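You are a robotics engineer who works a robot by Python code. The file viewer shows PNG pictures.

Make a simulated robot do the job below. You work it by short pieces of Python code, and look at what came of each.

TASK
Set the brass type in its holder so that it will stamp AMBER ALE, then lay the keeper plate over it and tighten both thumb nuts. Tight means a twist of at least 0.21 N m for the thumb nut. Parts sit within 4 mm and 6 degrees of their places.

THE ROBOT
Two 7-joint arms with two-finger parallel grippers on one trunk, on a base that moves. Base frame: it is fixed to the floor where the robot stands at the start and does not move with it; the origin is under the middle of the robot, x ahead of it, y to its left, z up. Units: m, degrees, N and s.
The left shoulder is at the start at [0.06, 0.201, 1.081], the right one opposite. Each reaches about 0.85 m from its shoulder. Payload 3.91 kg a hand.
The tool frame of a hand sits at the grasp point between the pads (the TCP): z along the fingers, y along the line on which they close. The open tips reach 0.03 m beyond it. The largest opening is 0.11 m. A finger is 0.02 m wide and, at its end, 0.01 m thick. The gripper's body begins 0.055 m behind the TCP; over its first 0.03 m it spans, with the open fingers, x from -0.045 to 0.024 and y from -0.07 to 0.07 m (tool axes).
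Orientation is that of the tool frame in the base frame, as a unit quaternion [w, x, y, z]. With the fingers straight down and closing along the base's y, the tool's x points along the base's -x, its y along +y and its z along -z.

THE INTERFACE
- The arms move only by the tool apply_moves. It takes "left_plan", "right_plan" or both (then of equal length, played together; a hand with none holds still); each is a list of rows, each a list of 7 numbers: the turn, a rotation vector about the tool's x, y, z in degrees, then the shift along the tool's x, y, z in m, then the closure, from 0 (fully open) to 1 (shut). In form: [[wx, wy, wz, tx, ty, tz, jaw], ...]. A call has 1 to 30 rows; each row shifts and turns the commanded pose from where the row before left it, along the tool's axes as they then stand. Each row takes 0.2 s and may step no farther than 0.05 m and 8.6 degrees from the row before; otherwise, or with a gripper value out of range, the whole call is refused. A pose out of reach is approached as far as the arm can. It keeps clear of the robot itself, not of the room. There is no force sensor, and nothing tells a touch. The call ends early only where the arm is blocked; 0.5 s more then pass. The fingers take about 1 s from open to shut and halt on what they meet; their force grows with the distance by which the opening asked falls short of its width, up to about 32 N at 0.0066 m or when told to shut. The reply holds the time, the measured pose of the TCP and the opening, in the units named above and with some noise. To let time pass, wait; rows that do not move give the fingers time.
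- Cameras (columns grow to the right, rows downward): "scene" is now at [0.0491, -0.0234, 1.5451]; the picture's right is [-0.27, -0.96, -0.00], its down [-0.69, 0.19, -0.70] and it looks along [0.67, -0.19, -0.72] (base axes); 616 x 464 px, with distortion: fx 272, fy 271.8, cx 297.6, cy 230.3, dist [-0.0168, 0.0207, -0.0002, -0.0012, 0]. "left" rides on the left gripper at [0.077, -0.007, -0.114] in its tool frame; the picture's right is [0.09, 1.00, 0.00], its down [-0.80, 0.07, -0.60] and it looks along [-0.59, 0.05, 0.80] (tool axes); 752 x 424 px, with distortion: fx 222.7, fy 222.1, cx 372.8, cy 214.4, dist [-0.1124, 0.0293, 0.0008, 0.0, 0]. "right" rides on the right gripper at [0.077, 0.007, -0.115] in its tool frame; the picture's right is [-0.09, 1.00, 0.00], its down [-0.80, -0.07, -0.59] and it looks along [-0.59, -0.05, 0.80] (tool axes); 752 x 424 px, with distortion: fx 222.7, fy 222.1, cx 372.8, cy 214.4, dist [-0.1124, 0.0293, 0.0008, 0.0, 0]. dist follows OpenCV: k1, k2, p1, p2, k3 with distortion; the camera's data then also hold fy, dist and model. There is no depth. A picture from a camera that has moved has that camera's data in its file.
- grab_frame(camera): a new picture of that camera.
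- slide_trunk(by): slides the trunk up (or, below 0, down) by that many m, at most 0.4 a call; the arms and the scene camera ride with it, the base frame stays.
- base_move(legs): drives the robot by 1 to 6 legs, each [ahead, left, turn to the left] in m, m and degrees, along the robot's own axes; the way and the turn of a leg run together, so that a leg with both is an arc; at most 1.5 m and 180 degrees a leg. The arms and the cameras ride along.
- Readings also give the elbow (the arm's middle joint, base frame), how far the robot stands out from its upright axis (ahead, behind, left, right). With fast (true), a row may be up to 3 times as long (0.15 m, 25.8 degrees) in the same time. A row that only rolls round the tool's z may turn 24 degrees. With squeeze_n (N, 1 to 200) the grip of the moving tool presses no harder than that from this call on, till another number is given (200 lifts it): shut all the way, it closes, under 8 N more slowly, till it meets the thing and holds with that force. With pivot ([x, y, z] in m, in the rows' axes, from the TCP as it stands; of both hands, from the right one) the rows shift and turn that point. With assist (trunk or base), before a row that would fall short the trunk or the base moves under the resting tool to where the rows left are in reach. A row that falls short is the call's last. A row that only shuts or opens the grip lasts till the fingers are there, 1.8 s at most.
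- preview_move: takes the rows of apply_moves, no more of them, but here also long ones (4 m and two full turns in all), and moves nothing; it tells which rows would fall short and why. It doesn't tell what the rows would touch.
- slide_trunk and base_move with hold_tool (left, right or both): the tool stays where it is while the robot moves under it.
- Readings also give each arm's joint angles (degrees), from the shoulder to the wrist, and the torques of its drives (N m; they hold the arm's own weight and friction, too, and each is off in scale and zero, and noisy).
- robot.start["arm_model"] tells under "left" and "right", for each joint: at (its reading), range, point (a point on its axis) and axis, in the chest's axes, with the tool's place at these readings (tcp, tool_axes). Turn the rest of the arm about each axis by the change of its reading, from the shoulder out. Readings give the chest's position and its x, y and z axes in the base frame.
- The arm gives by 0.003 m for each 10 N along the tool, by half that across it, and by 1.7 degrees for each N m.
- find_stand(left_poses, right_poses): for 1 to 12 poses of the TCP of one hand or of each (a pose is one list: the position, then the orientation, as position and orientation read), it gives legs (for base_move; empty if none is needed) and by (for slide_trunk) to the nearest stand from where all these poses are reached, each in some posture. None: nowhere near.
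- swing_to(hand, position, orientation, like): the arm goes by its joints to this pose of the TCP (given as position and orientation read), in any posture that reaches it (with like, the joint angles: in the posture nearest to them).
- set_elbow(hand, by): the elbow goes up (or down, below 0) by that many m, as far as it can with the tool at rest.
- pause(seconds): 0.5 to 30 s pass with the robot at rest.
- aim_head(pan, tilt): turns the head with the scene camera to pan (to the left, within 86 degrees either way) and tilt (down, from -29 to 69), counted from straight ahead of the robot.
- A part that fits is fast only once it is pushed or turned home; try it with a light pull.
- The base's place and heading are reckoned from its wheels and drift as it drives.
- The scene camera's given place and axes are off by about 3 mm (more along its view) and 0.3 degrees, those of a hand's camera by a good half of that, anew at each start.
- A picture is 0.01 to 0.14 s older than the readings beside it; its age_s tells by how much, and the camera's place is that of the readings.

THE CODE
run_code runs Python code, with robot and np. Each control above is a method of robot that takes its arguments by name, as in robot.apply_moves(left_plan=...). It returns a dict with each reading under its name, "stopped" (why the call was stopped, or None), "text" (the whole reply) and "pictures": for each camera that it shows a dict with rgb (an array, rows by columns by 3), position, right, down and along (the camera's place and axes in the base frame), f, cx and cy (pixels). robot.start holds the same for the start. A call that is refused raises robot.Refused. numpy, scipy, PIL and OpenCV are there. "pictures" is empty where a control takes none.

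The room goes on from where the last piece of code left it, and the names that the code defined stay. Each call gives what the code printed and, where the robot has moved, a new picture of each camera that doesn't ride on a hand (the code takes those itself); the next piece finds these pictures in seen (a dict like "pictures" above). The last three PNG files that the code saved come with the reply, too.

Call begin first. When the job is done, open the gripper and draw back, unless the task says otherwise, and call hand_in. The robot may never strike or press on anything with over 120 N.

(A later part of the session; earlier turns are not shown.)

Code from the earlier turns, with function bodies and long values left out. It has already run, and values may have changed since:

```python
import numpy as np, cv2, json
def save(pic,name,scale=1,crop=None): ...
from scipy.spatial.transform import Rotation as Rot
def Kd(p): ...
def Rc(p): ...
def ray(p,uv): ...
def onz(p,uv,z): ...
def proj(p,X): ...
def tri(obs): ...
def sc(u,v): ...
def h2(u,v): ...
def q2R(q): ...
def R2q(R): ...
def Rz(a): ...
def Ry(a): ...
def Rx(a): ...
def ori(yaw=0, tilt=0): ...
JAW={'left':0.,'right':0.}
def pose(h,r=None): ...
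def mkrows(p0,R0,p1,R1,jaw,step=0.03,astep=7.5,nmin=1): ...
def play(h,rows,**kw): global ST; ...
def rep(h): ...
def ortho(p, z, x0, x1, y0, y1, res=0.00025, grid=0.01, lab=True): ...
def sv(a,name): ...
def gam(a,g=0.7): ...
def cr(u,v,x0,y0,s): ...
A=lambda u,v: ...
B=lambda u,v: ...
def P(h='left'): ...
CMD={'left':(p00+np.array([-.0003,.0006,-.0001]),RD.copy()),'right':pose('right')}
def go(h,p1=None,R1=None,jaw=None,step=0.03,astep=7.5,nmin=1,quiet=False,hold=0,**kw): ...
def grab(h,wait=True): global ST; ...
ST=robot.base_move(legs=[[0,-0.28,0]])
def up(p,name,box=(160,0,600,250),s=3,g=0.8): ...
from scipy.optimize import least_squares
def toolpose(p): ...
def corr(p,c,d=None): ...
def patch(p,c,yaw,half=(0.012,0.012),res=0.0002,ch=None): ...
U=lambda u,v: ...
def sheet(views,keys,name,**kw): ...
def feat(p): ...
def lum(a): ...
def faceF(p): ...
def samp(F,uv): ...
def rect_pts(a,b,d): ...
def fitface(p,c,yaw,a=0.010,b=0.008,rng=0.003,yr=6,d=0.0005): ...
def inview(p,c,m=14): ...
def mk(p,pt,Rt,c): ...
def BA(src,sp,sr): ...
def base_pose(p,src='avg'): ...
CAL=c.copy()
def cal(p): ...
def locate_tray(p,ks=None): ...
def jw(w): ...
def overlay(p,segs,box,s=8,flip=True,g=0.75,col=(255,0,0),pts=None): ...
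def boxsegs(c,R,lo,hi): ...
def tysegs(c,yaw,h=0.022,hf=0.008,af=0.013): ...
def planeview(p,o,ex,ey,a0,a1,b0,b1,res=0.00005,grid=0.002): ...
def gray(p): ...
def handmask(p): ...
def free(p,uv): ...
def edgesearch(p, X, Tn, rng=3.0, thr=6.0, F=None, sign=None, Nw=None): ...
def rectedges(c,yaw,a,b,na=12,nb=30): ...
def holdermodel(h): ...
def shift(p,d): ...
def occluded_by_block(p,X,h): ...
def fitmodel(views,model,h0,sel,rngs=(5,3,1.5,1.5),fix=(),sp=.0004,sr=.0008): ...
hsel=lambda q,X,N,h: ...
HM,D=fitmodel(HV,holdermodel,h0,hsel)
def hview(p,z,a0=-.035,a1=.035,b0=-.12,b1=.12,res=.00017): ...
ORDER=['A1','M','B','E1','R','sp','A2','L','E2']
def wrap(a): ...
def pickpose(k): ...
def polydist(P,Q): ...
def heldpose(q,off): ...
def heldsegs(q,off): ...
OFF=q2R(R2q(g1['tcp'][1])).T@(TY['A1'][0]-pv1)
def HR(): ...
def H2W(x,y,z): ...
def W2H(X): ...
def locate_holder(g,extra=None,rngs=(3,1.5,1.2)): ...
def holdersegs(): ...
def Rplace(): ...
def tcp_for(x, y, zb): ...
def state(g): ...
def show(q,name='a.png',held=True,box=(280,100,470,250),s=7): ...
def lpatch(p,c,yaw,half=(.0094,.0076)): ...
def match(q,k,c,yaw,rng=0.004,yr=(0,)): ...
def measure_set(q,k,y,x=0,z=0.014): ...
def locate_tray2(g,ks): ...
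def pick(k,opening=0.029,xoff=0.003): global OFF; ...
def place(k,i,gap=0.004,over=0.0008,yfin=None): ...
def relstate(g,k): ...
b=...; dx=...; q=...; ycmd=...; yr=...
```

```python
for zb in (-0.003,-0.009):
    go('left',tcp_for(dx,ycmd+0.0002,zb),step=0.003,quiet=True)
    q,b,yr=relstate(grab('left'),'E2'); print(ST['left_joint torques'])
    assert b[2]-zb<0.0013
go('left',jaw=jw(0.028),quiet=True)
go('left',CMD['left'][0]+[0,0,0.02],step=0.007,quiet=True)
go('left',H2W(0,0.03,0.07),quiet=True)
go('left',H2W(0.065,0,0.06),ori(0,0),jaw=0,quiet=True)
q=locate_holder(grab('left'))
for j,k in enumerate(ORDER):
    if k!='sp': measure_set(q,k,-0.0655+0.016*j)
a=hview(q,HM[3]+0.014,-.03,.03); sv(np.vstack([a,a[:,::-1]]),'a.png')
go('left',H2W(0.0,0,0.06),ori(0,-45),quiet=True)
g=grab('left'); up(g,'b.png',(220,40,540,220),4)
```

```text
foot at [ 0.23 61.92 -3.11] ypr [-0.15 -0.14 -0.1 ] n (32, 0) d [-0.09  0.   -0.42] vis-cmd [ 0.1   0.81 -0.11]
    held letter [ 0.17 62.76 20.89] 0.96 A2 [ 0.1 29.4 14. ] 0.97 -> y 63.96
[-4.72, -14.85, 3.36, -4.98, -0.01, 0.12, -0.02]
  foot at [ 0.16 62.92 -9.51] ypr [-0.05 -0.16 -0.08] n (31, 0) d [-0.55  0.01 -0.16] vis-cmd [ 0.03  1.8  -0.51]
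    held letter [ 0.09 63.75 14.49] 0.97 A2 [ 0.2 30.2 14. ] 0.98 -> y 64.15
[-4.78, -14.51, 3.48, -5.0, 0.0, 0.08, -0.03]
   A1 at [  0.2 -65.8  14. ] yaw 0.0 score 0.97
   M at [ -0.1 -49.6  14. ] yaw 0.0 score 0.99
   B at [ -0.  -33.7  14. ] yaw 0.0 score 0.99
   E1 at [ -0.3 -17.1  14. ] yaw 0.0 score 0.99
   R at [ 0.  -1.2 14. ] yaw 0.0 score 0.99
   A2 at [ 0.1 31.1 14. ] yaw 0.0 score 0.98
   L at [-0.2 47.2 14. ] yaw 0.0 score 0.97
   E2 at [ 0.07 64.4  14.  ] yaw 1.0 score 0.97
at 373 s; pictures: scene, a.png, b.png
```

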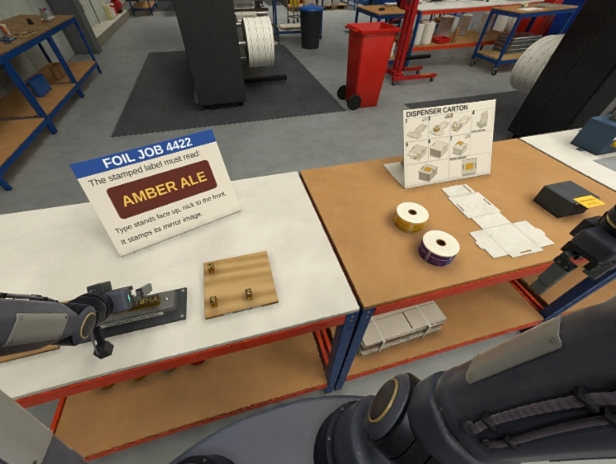

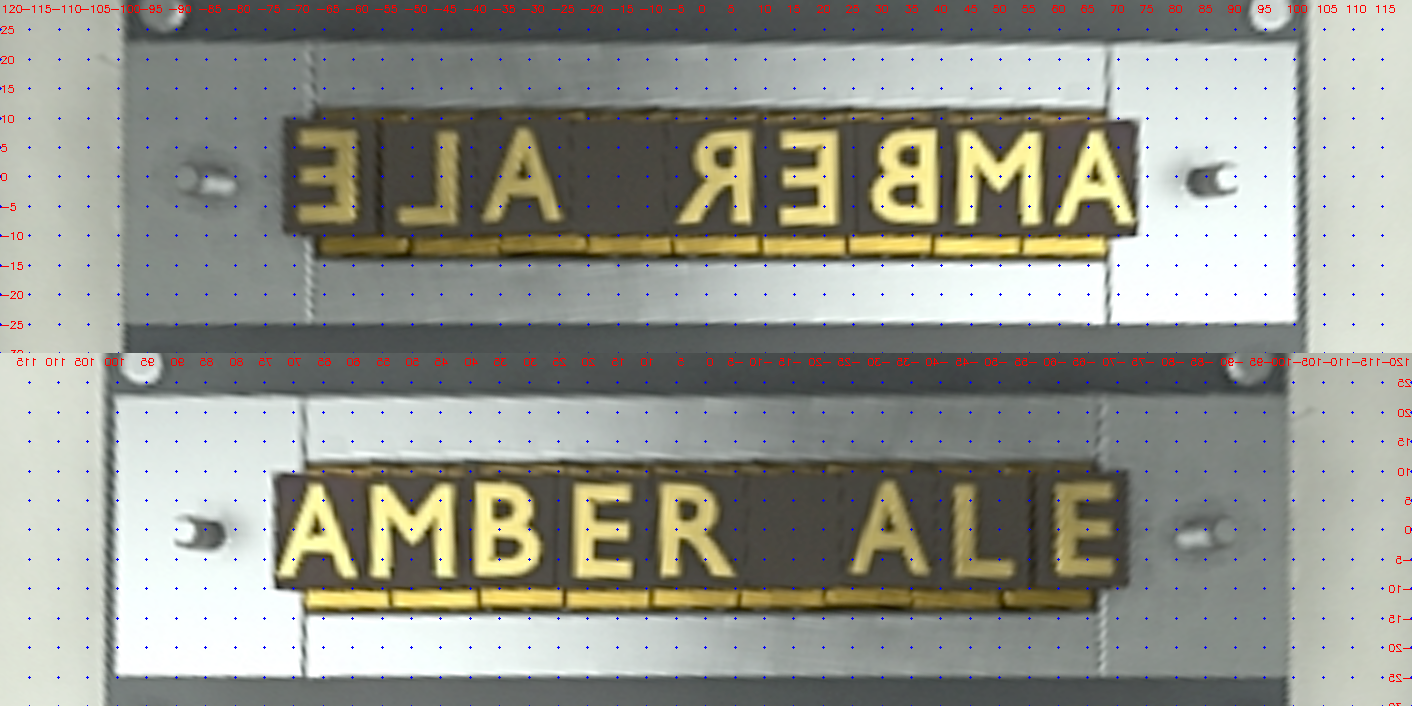

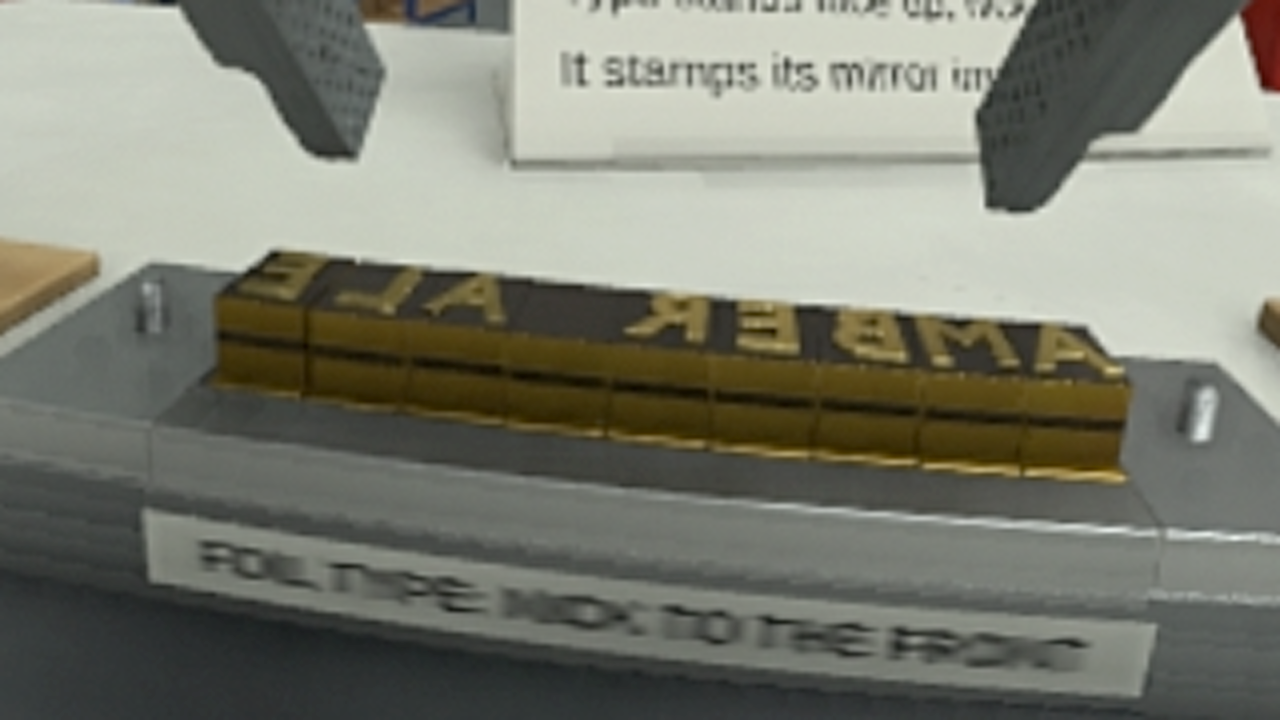

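```python
go('left',H2W(0.0,0,0.10),ori(0,-45),quiet=True)
go('left',[0.61,-0.30,1.0],ori(0,0))
ST=robot.base_move(legs=[[0,0.22,0]]); print(ST['text'])
ST=robot.pause(seconds=1.0)
CMD['left']=pose('left'); CMD['right']=pose('right')
KV=[]; errs=[]
for p,o in (([0.67,0.0,0.95],ori(0,0)),([0.67,0.07,0.95],ori(0,0)),([0.71,0.035,0.95],ori(0,0)),([0.63,0.035,0.95],ori(0,0)),([0.63,0.0,0.95],ori(-90,0)),([0.63,-0.06,0.95],ori(-90,0)),([0.63,0.07,0.95],ori(90,0)),([0.63,0.13,0.95],ori(90,0)),([0.63,0.035,0.94],ori(0,-35)),([0.69,0.035,0.945],ori(0,-35))):
    if p[1]==0.07 and p[0]==0.63: go('left',[0.63,0.0,0.96],ori(0,0),quiet=True)
    if len(KV)==0: go('left',[0.67,0.0,1.0],o,quiet=True)
    go('left',p,o,quiet=True); KV.append(cal(grab('left'))); pt,Rt=KV[-1]['tool']
    errs.append(np.r_[(pt-p)*1000,Rot.from_matrix(Rt@o.T).as_rotvec(degrees=True),(base_pose(KV[-1],'cam')[0]-KV[-1]['tcp'][0])*1000])
print(np.array(errs).round(2))
sv(gam(ortho(KV[0],0.875,0.57,0.71,-0.09,0.16,0.0002),.8),'a.png')
up(KV[8],'b.png'); up(KV[9],'c.png',(240,0,520,160),5,0.6)
```

```text
left p [ 0.6103 -0.2999  0.999 ] ypr [ 0.  -0.2  0. ] w 0.1092 q [7.0, 29.8, 5.7, 89.7, -26.2, 62.2, 10.8] t 376.2
    err mm [ 0.3  0.1 -1. ] deg 0.23
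time_s: 378.3
left_position: [0.613, -0.0803, 0.9986]
left_orientation: [0.002, 0.001, 1.0, 0.0]
left_gripper_width: 0.1092
left_joint angles: [7.0, 29.9, 5.7, 89.8, -26.2, 62.1, 10.8]
left_joint torques: [-4.55, -12.21, 2.61, -5.33, 0.04, 0.05, -0.02]
left_elbow: [0.3416, -0.0281, 1.35]
right_position: [0.2905, -0.9154, 1.152]
right_orientation: [0.0, 0.001, 1.0, 0.001]
right_gripper_width: 0.1102
right_joint angles: [49.8, -5.5, -12.5, 86.5, -10.4, 81.2, -62.5]
right_joint torques: [-0.91, -8.59, 0.95, -5.47, -0.05, 0.0, 0.0]
right_elbow: [0.1492, -0.6395, 1.4058]
trunk travel left (down, up): [-0.525, 0.065]
robot x, y, heading: [0.111, -0.3477, -0.3]
stands out: [0.546, 0.287, 0.388, 0.637]
chest position: [0.1118, -0.3484, 1.0814]
chest axes: [[1.0, -0.0042, -0.0013], [0.0042, 1.0, 0.0001], [0.0013, -0.0001, 1.0]]
head pan, tilt: [-15.6, 45.9]
[[ 0.31 -0.68  1.43  0.17  0.05 -0.15 -0.39  0.24 -0.15]
 [ 0.14 -0.21 -0.1   0.14  0.02 -0.14  0.69  0.99 -1.  ]
 [-0.16 -0.47  0.93  0.17 -0.04 -0.13 -1.31  0.65 -0.53]
 [-0.36  0.27  0.8   0.17  0.01 -0.16 -1.71 -0.06  1.  ]
 [ 0.16 -0.37  0.84  0.04 -0.29 -0.19  0.92  0.25 -0.32]
 [-0.6   0.55 -0.79  0.01 -0.19 -0.06  0.4   1.9   1.82]
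 [ 0.2  -0.59 -0.18  0.16  0.11  0.13 -0.2  -0.39 -0.57]
 [-0.35 -0.67  0.61  0.08  0.1  -0.   -0.3   1.05 -0.38]
 [ 0.96  0.28  0.31  0.11  0.16 -0.15 -1.28 -0.85  1.03]
 [-0.34 -0.64 -1.06  0.04  0.27 -0.1  -0.28  0.11 -0.73]]
at 404 s; pictures: scene, a.png, b.png, c.png
```

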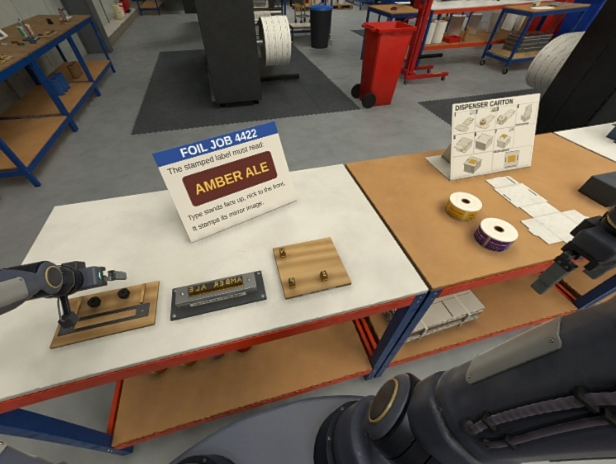

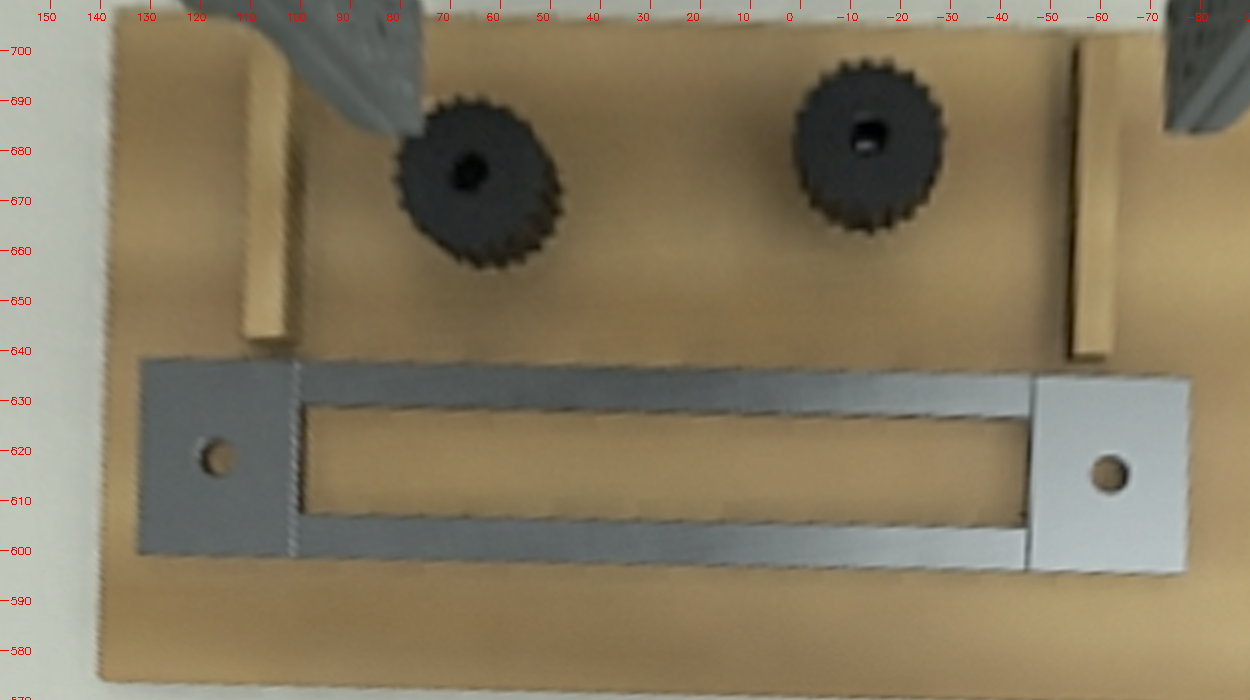

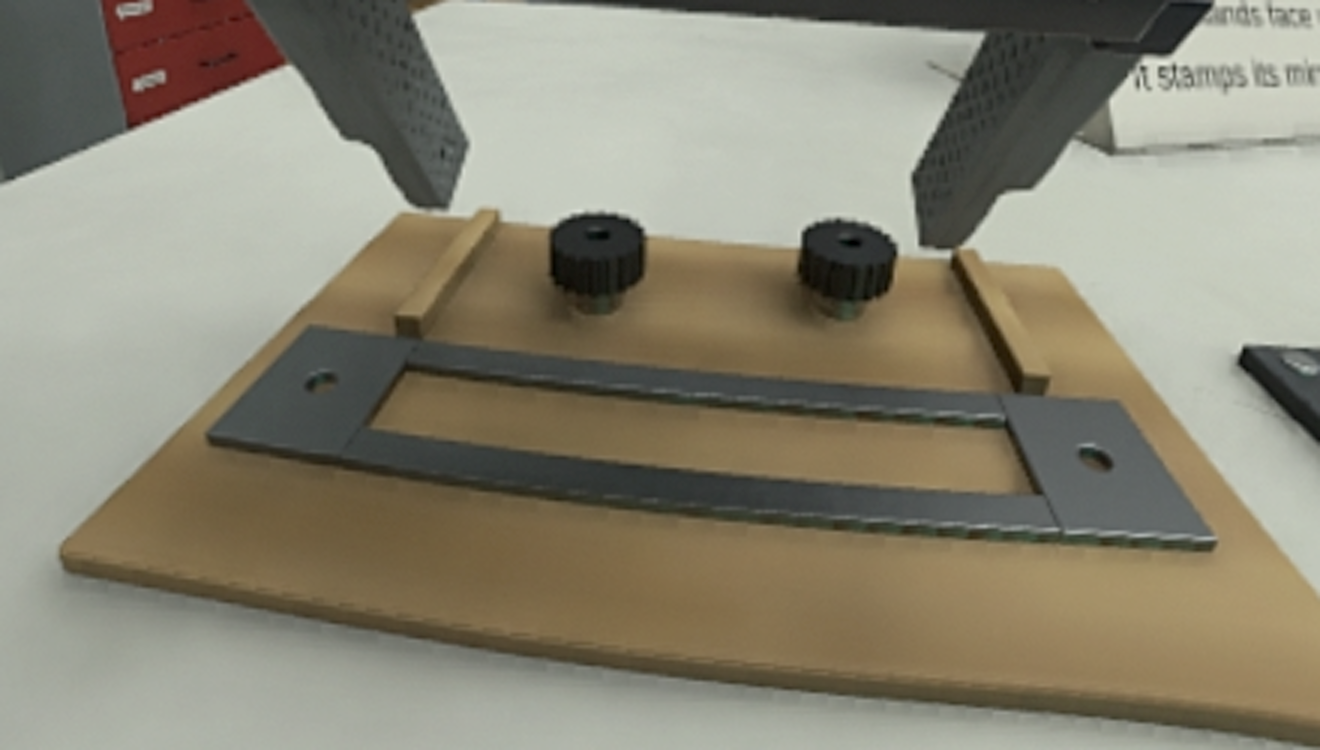

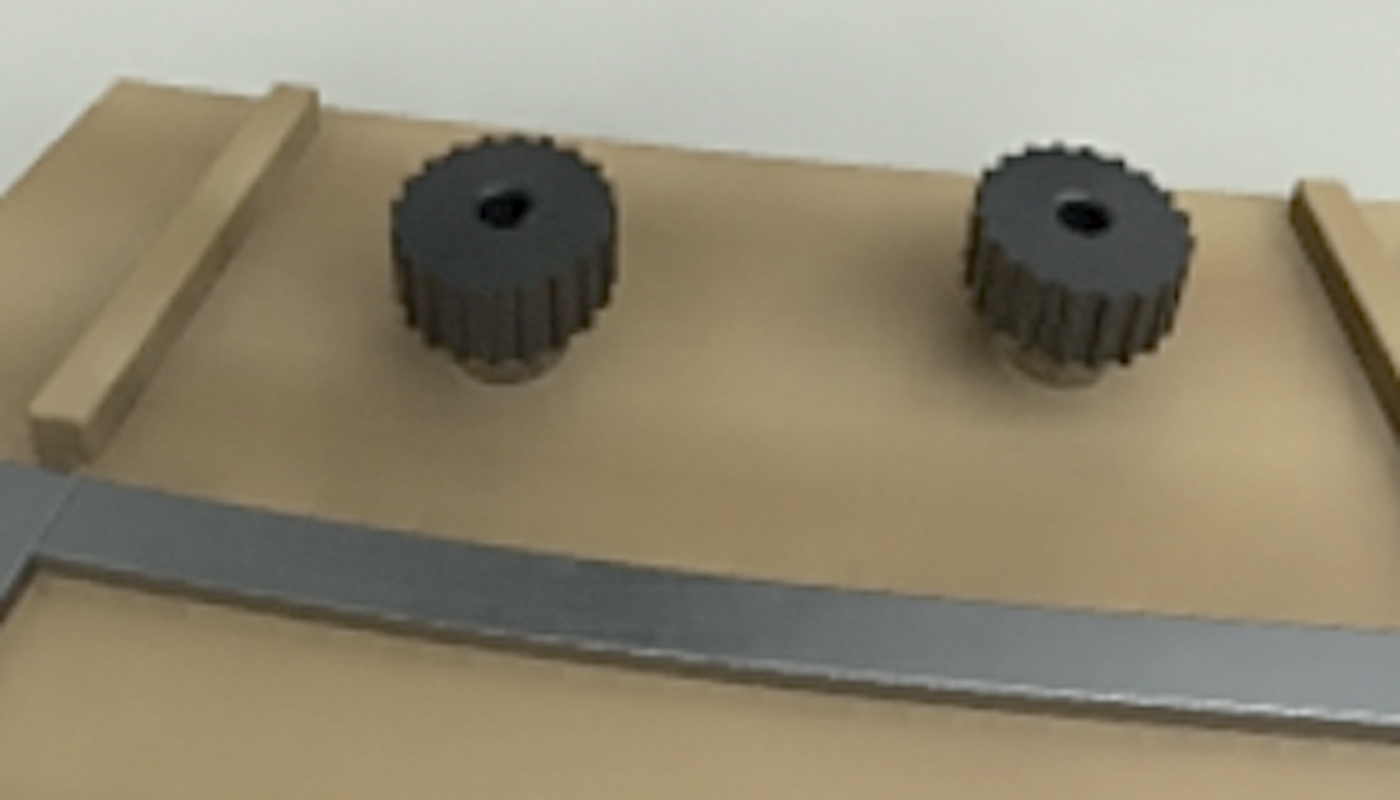

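```python
def keepermodel(h):
    c=np.array([h[0],h[1],h[3]]); yw=np.degrees(h[2])
    a=rectedges(c,yw,h[4],h[5]); b=list(rectedges(c,yw,h[6],h[7],8,24)); b[2]=-b[2]
    return [np.r_[u,v] for u,v in zip(a,b)]
ksel=lambda q,X,N,h:(((q['position']-X)*N).sum(1)<0)
_gray=gray
def chroma(p):
    p=p.get('raw',p)
    if 'C' not in p:
        a=p['rgb'].astype(np.float32); p['C']=a[...,0]*1.0-a[...,2]*0.75
    return p['C']
gray=chroma
KM,D=fitmodel(KV,keepermodel,[0.6168,0.027,np.radians(-1),0.873,0.020,0.106,0.011,0.0735],ksel); print(KM,np.degrees(KM[2]))
gray=_gray
KVs=[shift(p,d) for p,d in zip(KV,D)]
RK=Rz(np.degrees(KM[2])); KC=np.array([KM[0],KM[1],KM[3]])
sv(np.vstack([planeview(KVs[i],KC,-RK[:,1],RK[:,0],-.115,.115,-.025,.025,.00017,.005) for i in (0,1)]+[planeview(KVs[8],KC-RK[:,0]*KM[4],-RK[:,1],np.array([0,0,1.]),-.02,.025,-.007,.003,.045/1353,.001)[:,:1353]]),'a.png')
go('left',[0.66,0.035,0.99],ori(0,0),quiet=True)
HV2=[]
go('left',[0.67,-0.22,0.99],ori(0,0),quiet=True)
for p,o in (([0.67,-0.22,0.965],ori(0,0)),([0.67,-0.30,0.965],ori(0,0)),([0.615,-0.38,0.965],ori(-90,0)),([0.615,-0.28,0.965],ori(-90,0)),([0.615,-0.23,0.965],ori(-90,0)),([0.63,-0.26,0.965],ori(0,-30)),([0.615,-0.24,0.965],ori(90,0)),([0.615,-0.16,0.965],ori(90,0))):
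    go('left',p,o,quiet=True); HV2.append(cal(grab('left')))
sv(np.vstack([gam(ortho(HV2[i],0.8997,0.575,0.655,-0.39,-0.13,0.0002),.8) for i in (0,1)]),'b.png')
```

```text
n 671 median px 0.128 D mm [0.4  0.41 0.63]
[ 0.6174  0.0277 -0.0185  0.8715  0.0203  0.1066  0.0107  0.084 ] -1.0582198682529262
at 426 s; pictures: scene, a.png, b.png
```

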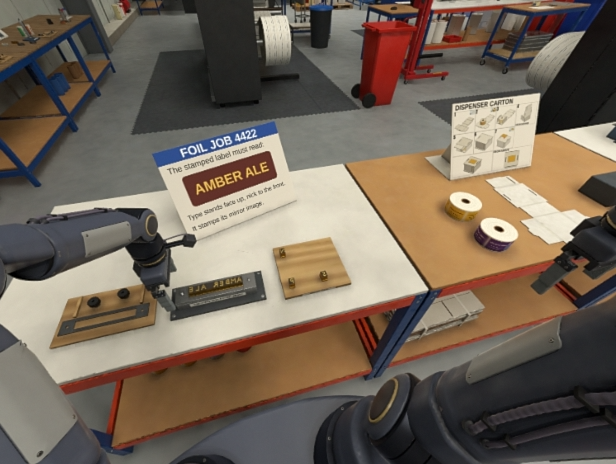

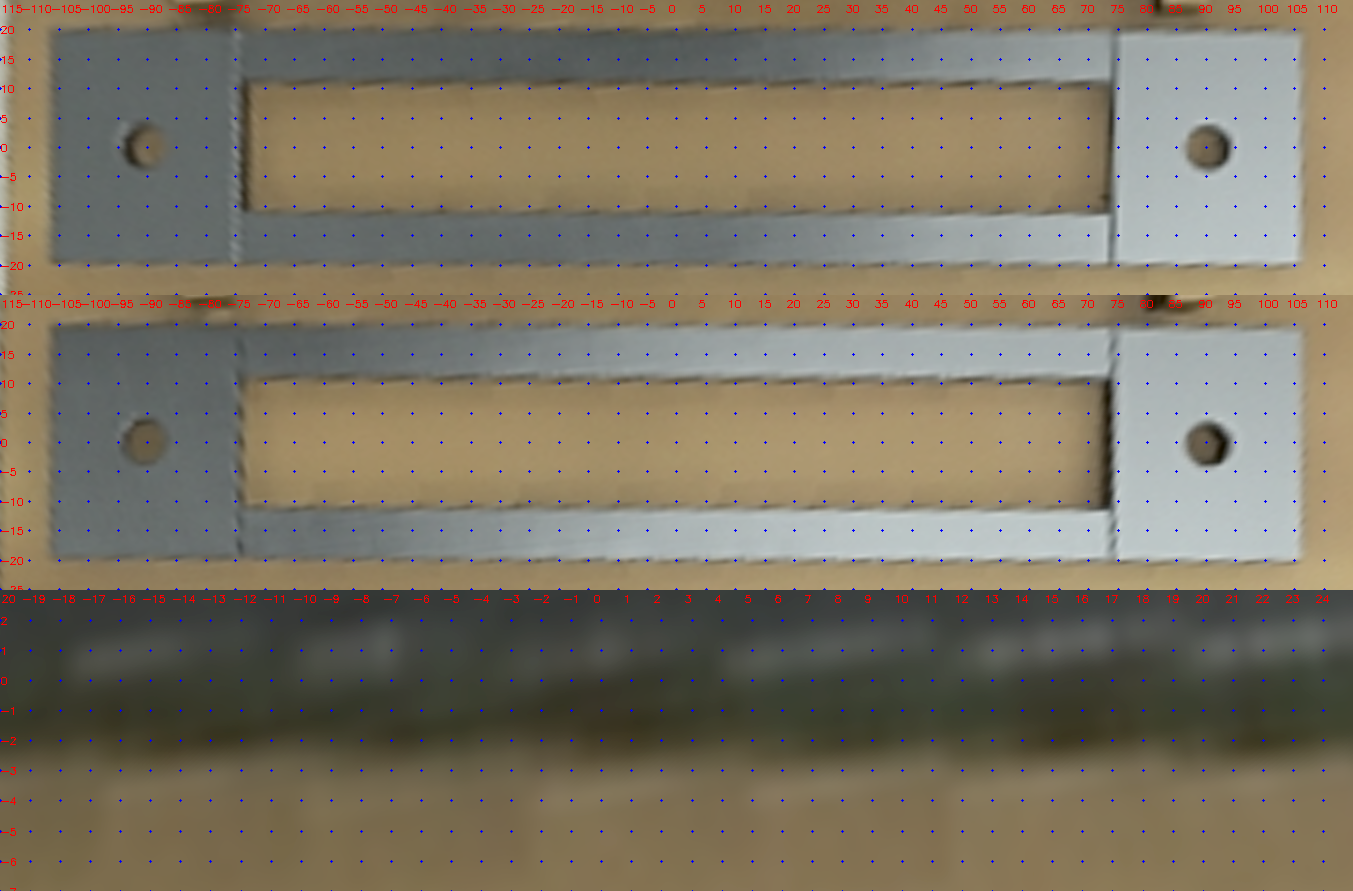

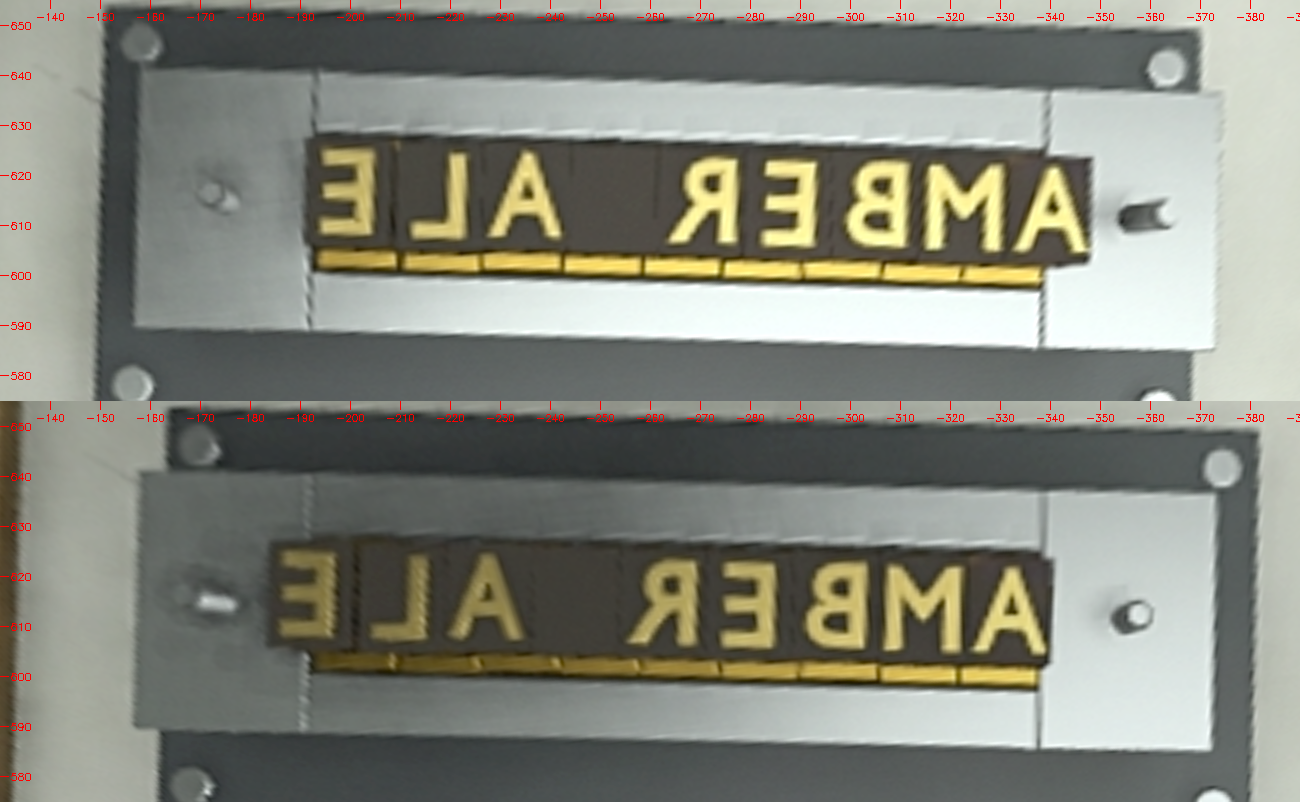

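```python
HM_old=HM.copy()
h0=HM.copy(); h0[:3]=[0.6135,-0.265,np.radians(-1.25)]
HM,D=fitmodel(HV2,holdermodel,h0,hsel,fix=(4,5,6,7,9,10)); print(HM,np.degrees(HM[2])); print((D[:,:3]*1000).round(2))
HV2s=[shift(p,d) for p,d in zip(HV2,D)]
for i in (0,1):
    for j,k in ((0,'A1'),(4,'R'),(8,'E2')): measure_set(HV2s[i],k,-0.0655+0.016*j)
KM[7]=0.074; KM[4]=0.020; KM[6]=0.011
def locate_keeper(g):
    d=np.zeros(6); X,Tn,N=keepermodel(KM)
    for rng in (3,1.5,1.2):
        q=shift(g,d); t,nn,ok=edgesearch(q,X,Tn,rng,F=chroma(g)); ok&=ksel(q,X,N,KM)
        def res(d): return np.r_[((proj(shift(g,d),X[ok])-t[ok])*nn[ok]).sum(1)/.5,d[:3]/.0005,d[3:]/.0008]
        d=least_squares(res,d,loss='soft_l1',x_scale=.001).x
    q=shift(g,d); q['n']=int(ok.sum()); q['d']=d
    return q
Rk=ori(np.degrees(KM[2])-90,0)
go('left',[0.617,-0.08,0.99],ori(0,0),quiet=True)
go('left',KC+[0,0,0.09],Rk,jaw=jw(0.05),quiet=True)
for dz in (0.012,0.003,0.0005,-0.001,-0.002,-0.003,-0.004):
    go('left',KC+[0,0,0.03+dz],Rk,step=0.01 if dz>0.01 else 0.003,quiet=True)
    g=grab('left'); q=locate_keeper(g); tq=np.array(ST['left_joint torques'])
    print(dz,'tip rel keeper top',((q['tool'][0]-KC-[0,0,.03])*1000).round(2),(q['d'][:3]*1000).round(2),tq)
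    if dz==0.003: tq0=tq
    if dz<0.003 and tq[1]-tq0[1]>1.3 and tq[3]-tq0[3]>0.7: break
def keepersegs(c,R):
    return boxsegs(c,R,(-.02,-.1065,0),(.02,.1065,1e-8))+boxsegs(c,R,(-.011,-.074,0),(.011,.074,1e-8))
sv(overlay(q,keepersegs(KC,RK),(260,0,490,250),5),'a.png')
```

```text
n 837 median px 0.125 D mm [0.45 0.46 0.55]
[ 0.6136 -0.265  -0.0239  0.8989  0.0259  0.1086  0.     -0.0001  0.8655  0.0502  0.131 ] -1.3689516343161547
[[ 0.48  0.47  0.29]
 [ 0.31 -0.53  0.45]
 [-0.52 -0.97  0.33]
 [-0.84  0.01  0.14]
 [-0.07  0.35 -0.07]
 [-0.26  0.33 -0.86]
 [ 0.46 -0.01 -1.17]
 [ 0.12 -0.14 -0.12]]
   A1 at [  0.2 -66.2  14. ] yaw 0.0 score 0.96
   R at [ 0.  -1.3 14. ] yaw 0.0 score 0.99
   E2 at [ 0.1 64.5 14. ] yaw 0.0 score 0.99
   A1 at [  0.3 -65.6  14. ] yaw 0.0 score 0.98
   R at [-0.  -0.9 14. ] yaw 0.0 score 0.99
   E2 at [ 0.  64.7 14. ] yaw 0.0 score 0.97
0.012 tip rel keeper top [-1.49  0.42 10.24] [-0.77 -0.26 -2.77] [ -4.64 -14.92   3.98  -4.38  -0.02   0.08  -0.03]
0.003 tip rel keeper top [-1.26  0.6   1.18] [-0.76  0.5  -2.79] [ -4.74 -15.1    4.07  -4.03   0.01   0.08  -0.01]
0.0005 tip rel keeper top [-1.3   0.95 -0.83] [-0.2  -0.52 -1.05] [ -4.82 -15.09   3.87  -4.09  -0.02   0.07  -0.02]
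-0.001 tip rel keeper top [-1.58  0.21 -2.57] [-0.32  0.41 -1.15] [ -4.67 -14.95   3.93  -4.16   0.     0.06   0.01]
-0.002 tip rel keeper top [-1.37  0.44 -3.18] [-0.25 -0.33 -2.11] [ -4.65 -14.91   3.86  -4.09   0.     0.06  -0.02]
-0.003 tip rel keeper top [-1.48  0.66 -3.87] [-0.51  0.23 -1.27] [ -4.7  -14.88   3.85  -3.95   0.     0.1   -0.02]
-0.004 tip rel keeper top [-1.58  1.03 -5.13] [-0.69 -0.49 -2.68] [ -4.5  -14.76   3.82  -4.14  -0.05   0.12  -0.01]
at 441 s; pictures: scene, a.png
```

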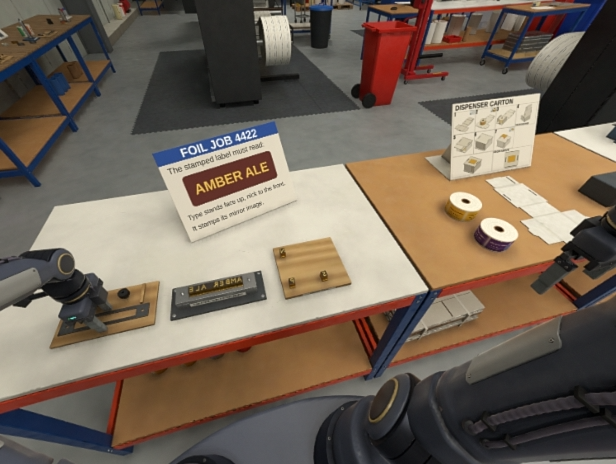

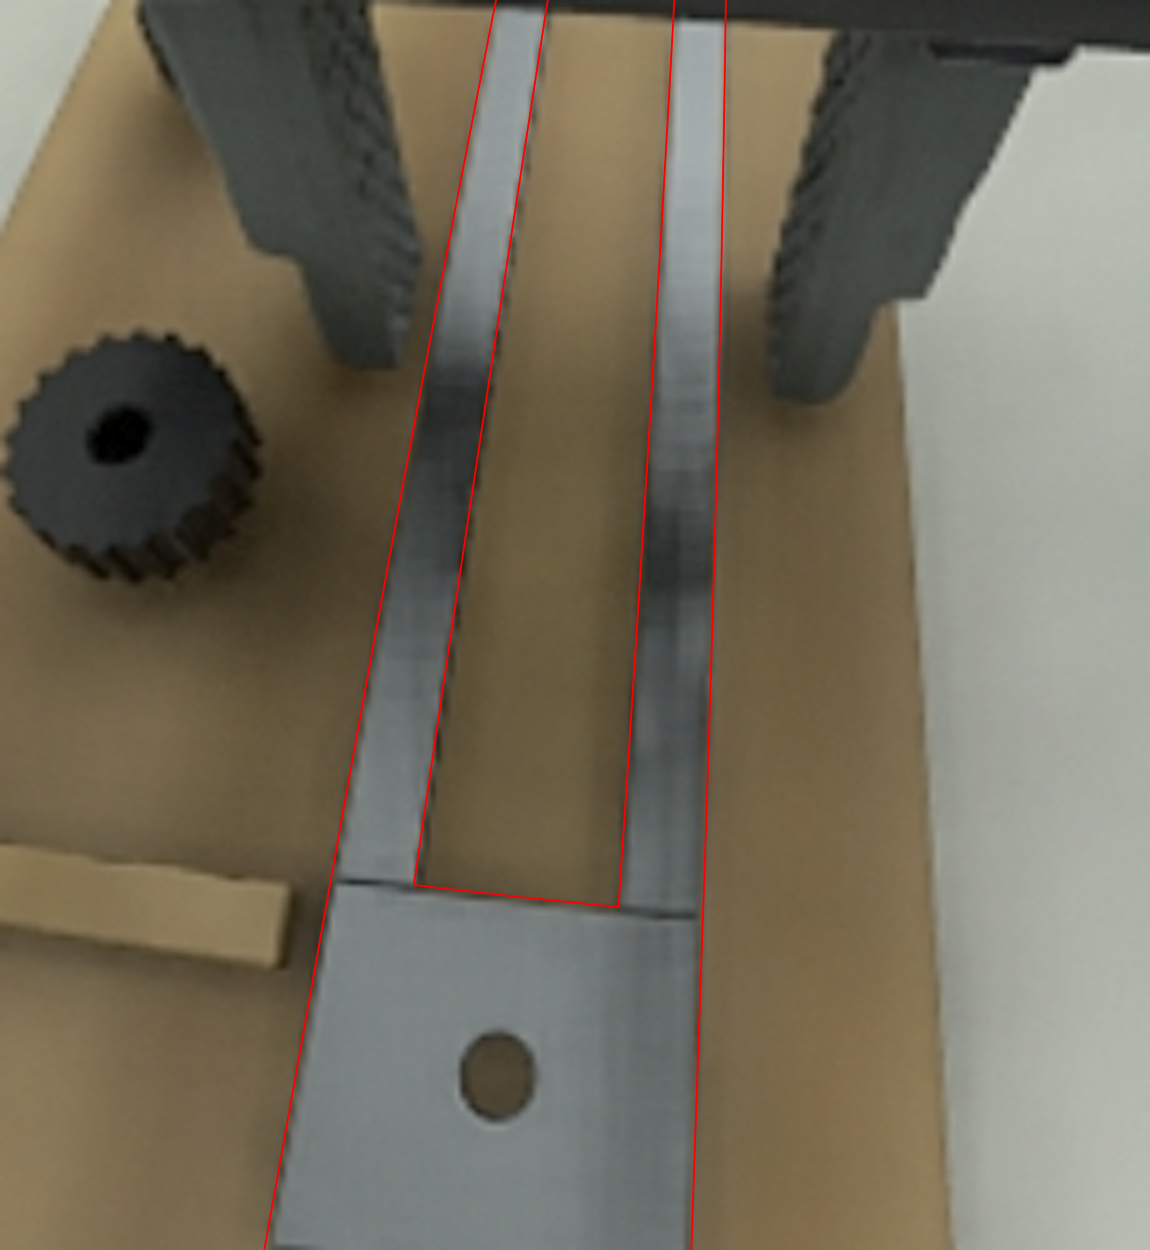

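```python
def torq(n=4):
    global ST
    a=[]
    for i in range(n):
        ST=robot.apply_moves(left_plan=[[0,0,0,0,0,0,JAW['left']]]); a.append(ST['left_joint torques'])
    return np.mean(a,0)
for dz in (-0.004,-0.005,-0.006,-0.007,-0.008):
    go('left',KC+[0.0007,-0.0003,0.03+dz],Rk,step=0.003,quiet=True)
    tq=torq(); g=grab('left'); q=locate_keeper(g)
    print(dz,'tip rel',((q['tool'][0]-KC-[0,0,.03])*1000).round(2),'read',((base_pose(g)[0]-KC-[0,0,.03])*1000).round(2),tq.round(2))
    if tq[1]>-14.0 and tq[3]>-3.6: break
```

```text
-0.004 tip rel [-1.   -0.01 -4.7 ] read [-0.61 -0.01 -2.81] [ -4.78 -14.83   3.94  -4.03   0.     0.06  -0.01]
-0.005 tip rel [-0.49  0.07 -4.93] read [ 0.65  0.4  -3.41] [ -4.06 -14.43   3.35  -3.58  -0.06   0.26  -0.01]
-0.006 tip rel [-0.46  0.01 -5.02] read [ 0.64  0.36 -3.4 ] [ -3.85 -13.24   2.78  -3.53  -0.12   0.07   0.01]
at 448 s; pictures: scene
```

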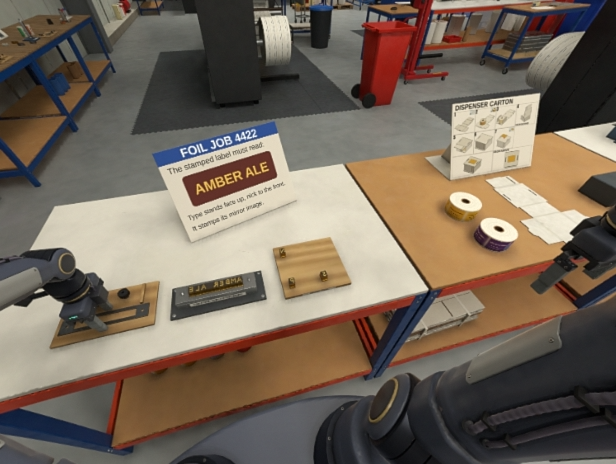

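```python
go('left',KC+[0.0007,-0.0003,0.03-0.0046],Rk,quiet=True)
tq=torq(); q=locate_keeper(grab('left')); print(((q['tool'][0]-KC-[0,0,.03])*1000).round(2),tq.round(2))
go('left',jaw=1.0,squeeze_n=32)
tq=torq(); gK0=grab('left'); q=locate_keeper(gK0); print(((q['tool'][0]-KC-[0,0,.03])*1000).round(2),tq.round(2))
go('left',CMD['left'][0]+[0,0,0.012],step=0.003)
tq=torq(); gK1=grab('left'); print(tq.round(2))
sv(np.hstack([overlay(cal(g),[],(290,0,460,250),4) for g in (gK0,gK1)]),'a.png')
```

```text
[-0.41  0.09 -4.91] [ -3.99 -14.21   3.27  -3.63  -0.09   0.18   0.01]
left p [0.6182 0.0283 0.8982] ypr [-91.   -0.1  -0.1] w 0.0393 q [36.7, 42.1, 26.4, 85.4, -44.4, 57.8, -82.9] t 451.0
    err mm [0.1 0.9 1.3] deg 0.14
[-0.24  0.24 -5.01] [ -4.92 -13.56   3.85  -3.45   0.16   0.14  -0.02]
left p [0.6165 0.0263 0.9085] ypr [-91.1  -0.1  -0.1] w 0.0393 q [36.6, 40.9, 26.8, 85.3, -43.6, 59.1, -83.3] t 453.9
    err mm [-1.6 -1.1 -0.4] deg 0.11
[ -4.85 -15.12   4.2   -4.46  -0.04   0.08   0.  ]
at 456 s; pictures: scene, a.png
```

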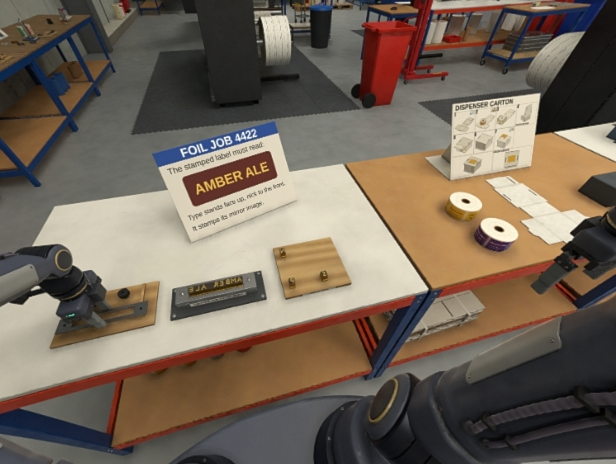

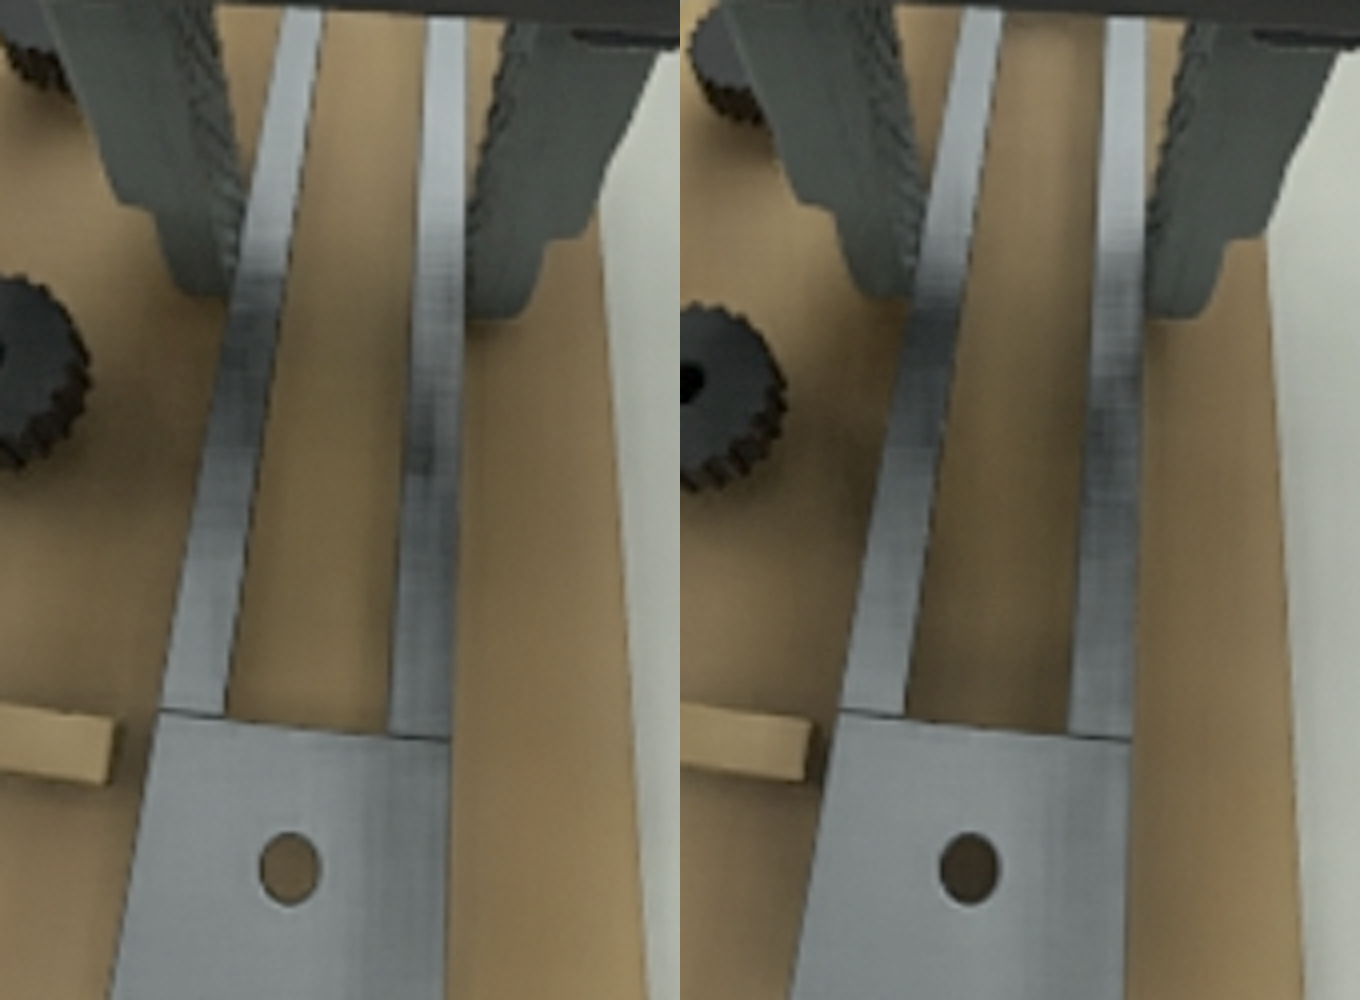

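```python
go('left',[*CMD['left'][0][:2],0.975],step=0.012,quiet=True)
Rk=ori(np.degrees(HM[2])-90,0)
go('left',[0.70,-0.265,0.975],Rk,step=0.02)
gK2=grab('left')
def toolcam(g):   # camera in a tool-fixed frame that has the holder's axes when the tool stands at yaw -90
    return mk(g,np.zeros(3),ori(-90,0),CAL)
def heldkeeper(x):
    R=Rot.from_rotvec(x[3:6]).as_matrix()
    X,Tn,N=keepermodel([0,0,0,0,x[6],0.1065,x[7],0.074])
    return X@R.T+x[:3],Tn@R.T,N@R.T
qt=toolcam(gK2)
x=np.array([0,0,-0.0265,0,0,0,0.02,0.011])
for rng in (3,1.5,1.2):
    X,Tn,N=heldkeeper(x); t,nn,ok=edgesearch(qt,X,Tn,rng); ok&=(((qt['position']-X)*N).sum(1)<0)|((np.abs(N[:,1])>.5))|True
    res=lambda x:np.r_[((proj(qt,heldkeeper(x)[0][ok])-t[ok])*nn[ok]).sum(1)/.3,(x[2]+.0265)/.0005,x[3]/.005,x[4]/.005]
    s=least_squares(res,x,loss='soft_l1',x_scale=.001); x=s.x
print(ok.sum(),(x[:3]*1000).round(2),np.degrees(x[3:6]).round(2),x[6:]*1000,np.median(np.abs(s.fun))*.3)
KX=x.copy()
sv(planeview(qt,x[:3],np.array([0,-1.,0]),np.array([1.,0,0]),-.115,.07,-.025,.025,.00013,.005),'a.png')
sv(planeview(qt,x[:3],np.array([0,-1.,0]),np.array([1.,0,0]),-.11,-.066,-.022,.022,.00005,.002),'b.png')
```

```text
left p [ 0.6991 -0.2661  0.9752] ypr [-91.3   0.1   0.1] w 0.0393 q [-0.5, 56.2, 29.1, 65.3, -44.6, 75.5, -55.1] t 461.0
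    err mm [-0.9 -1.1  0.2] deg 0.14
72 [ -0.11   0.11 -26.5 ] [ 0.02 -0.11 -0.25] [20.108  10.8363] 0.17911041473422193
at 462 s; pictures: scene, a.png, b.png
```

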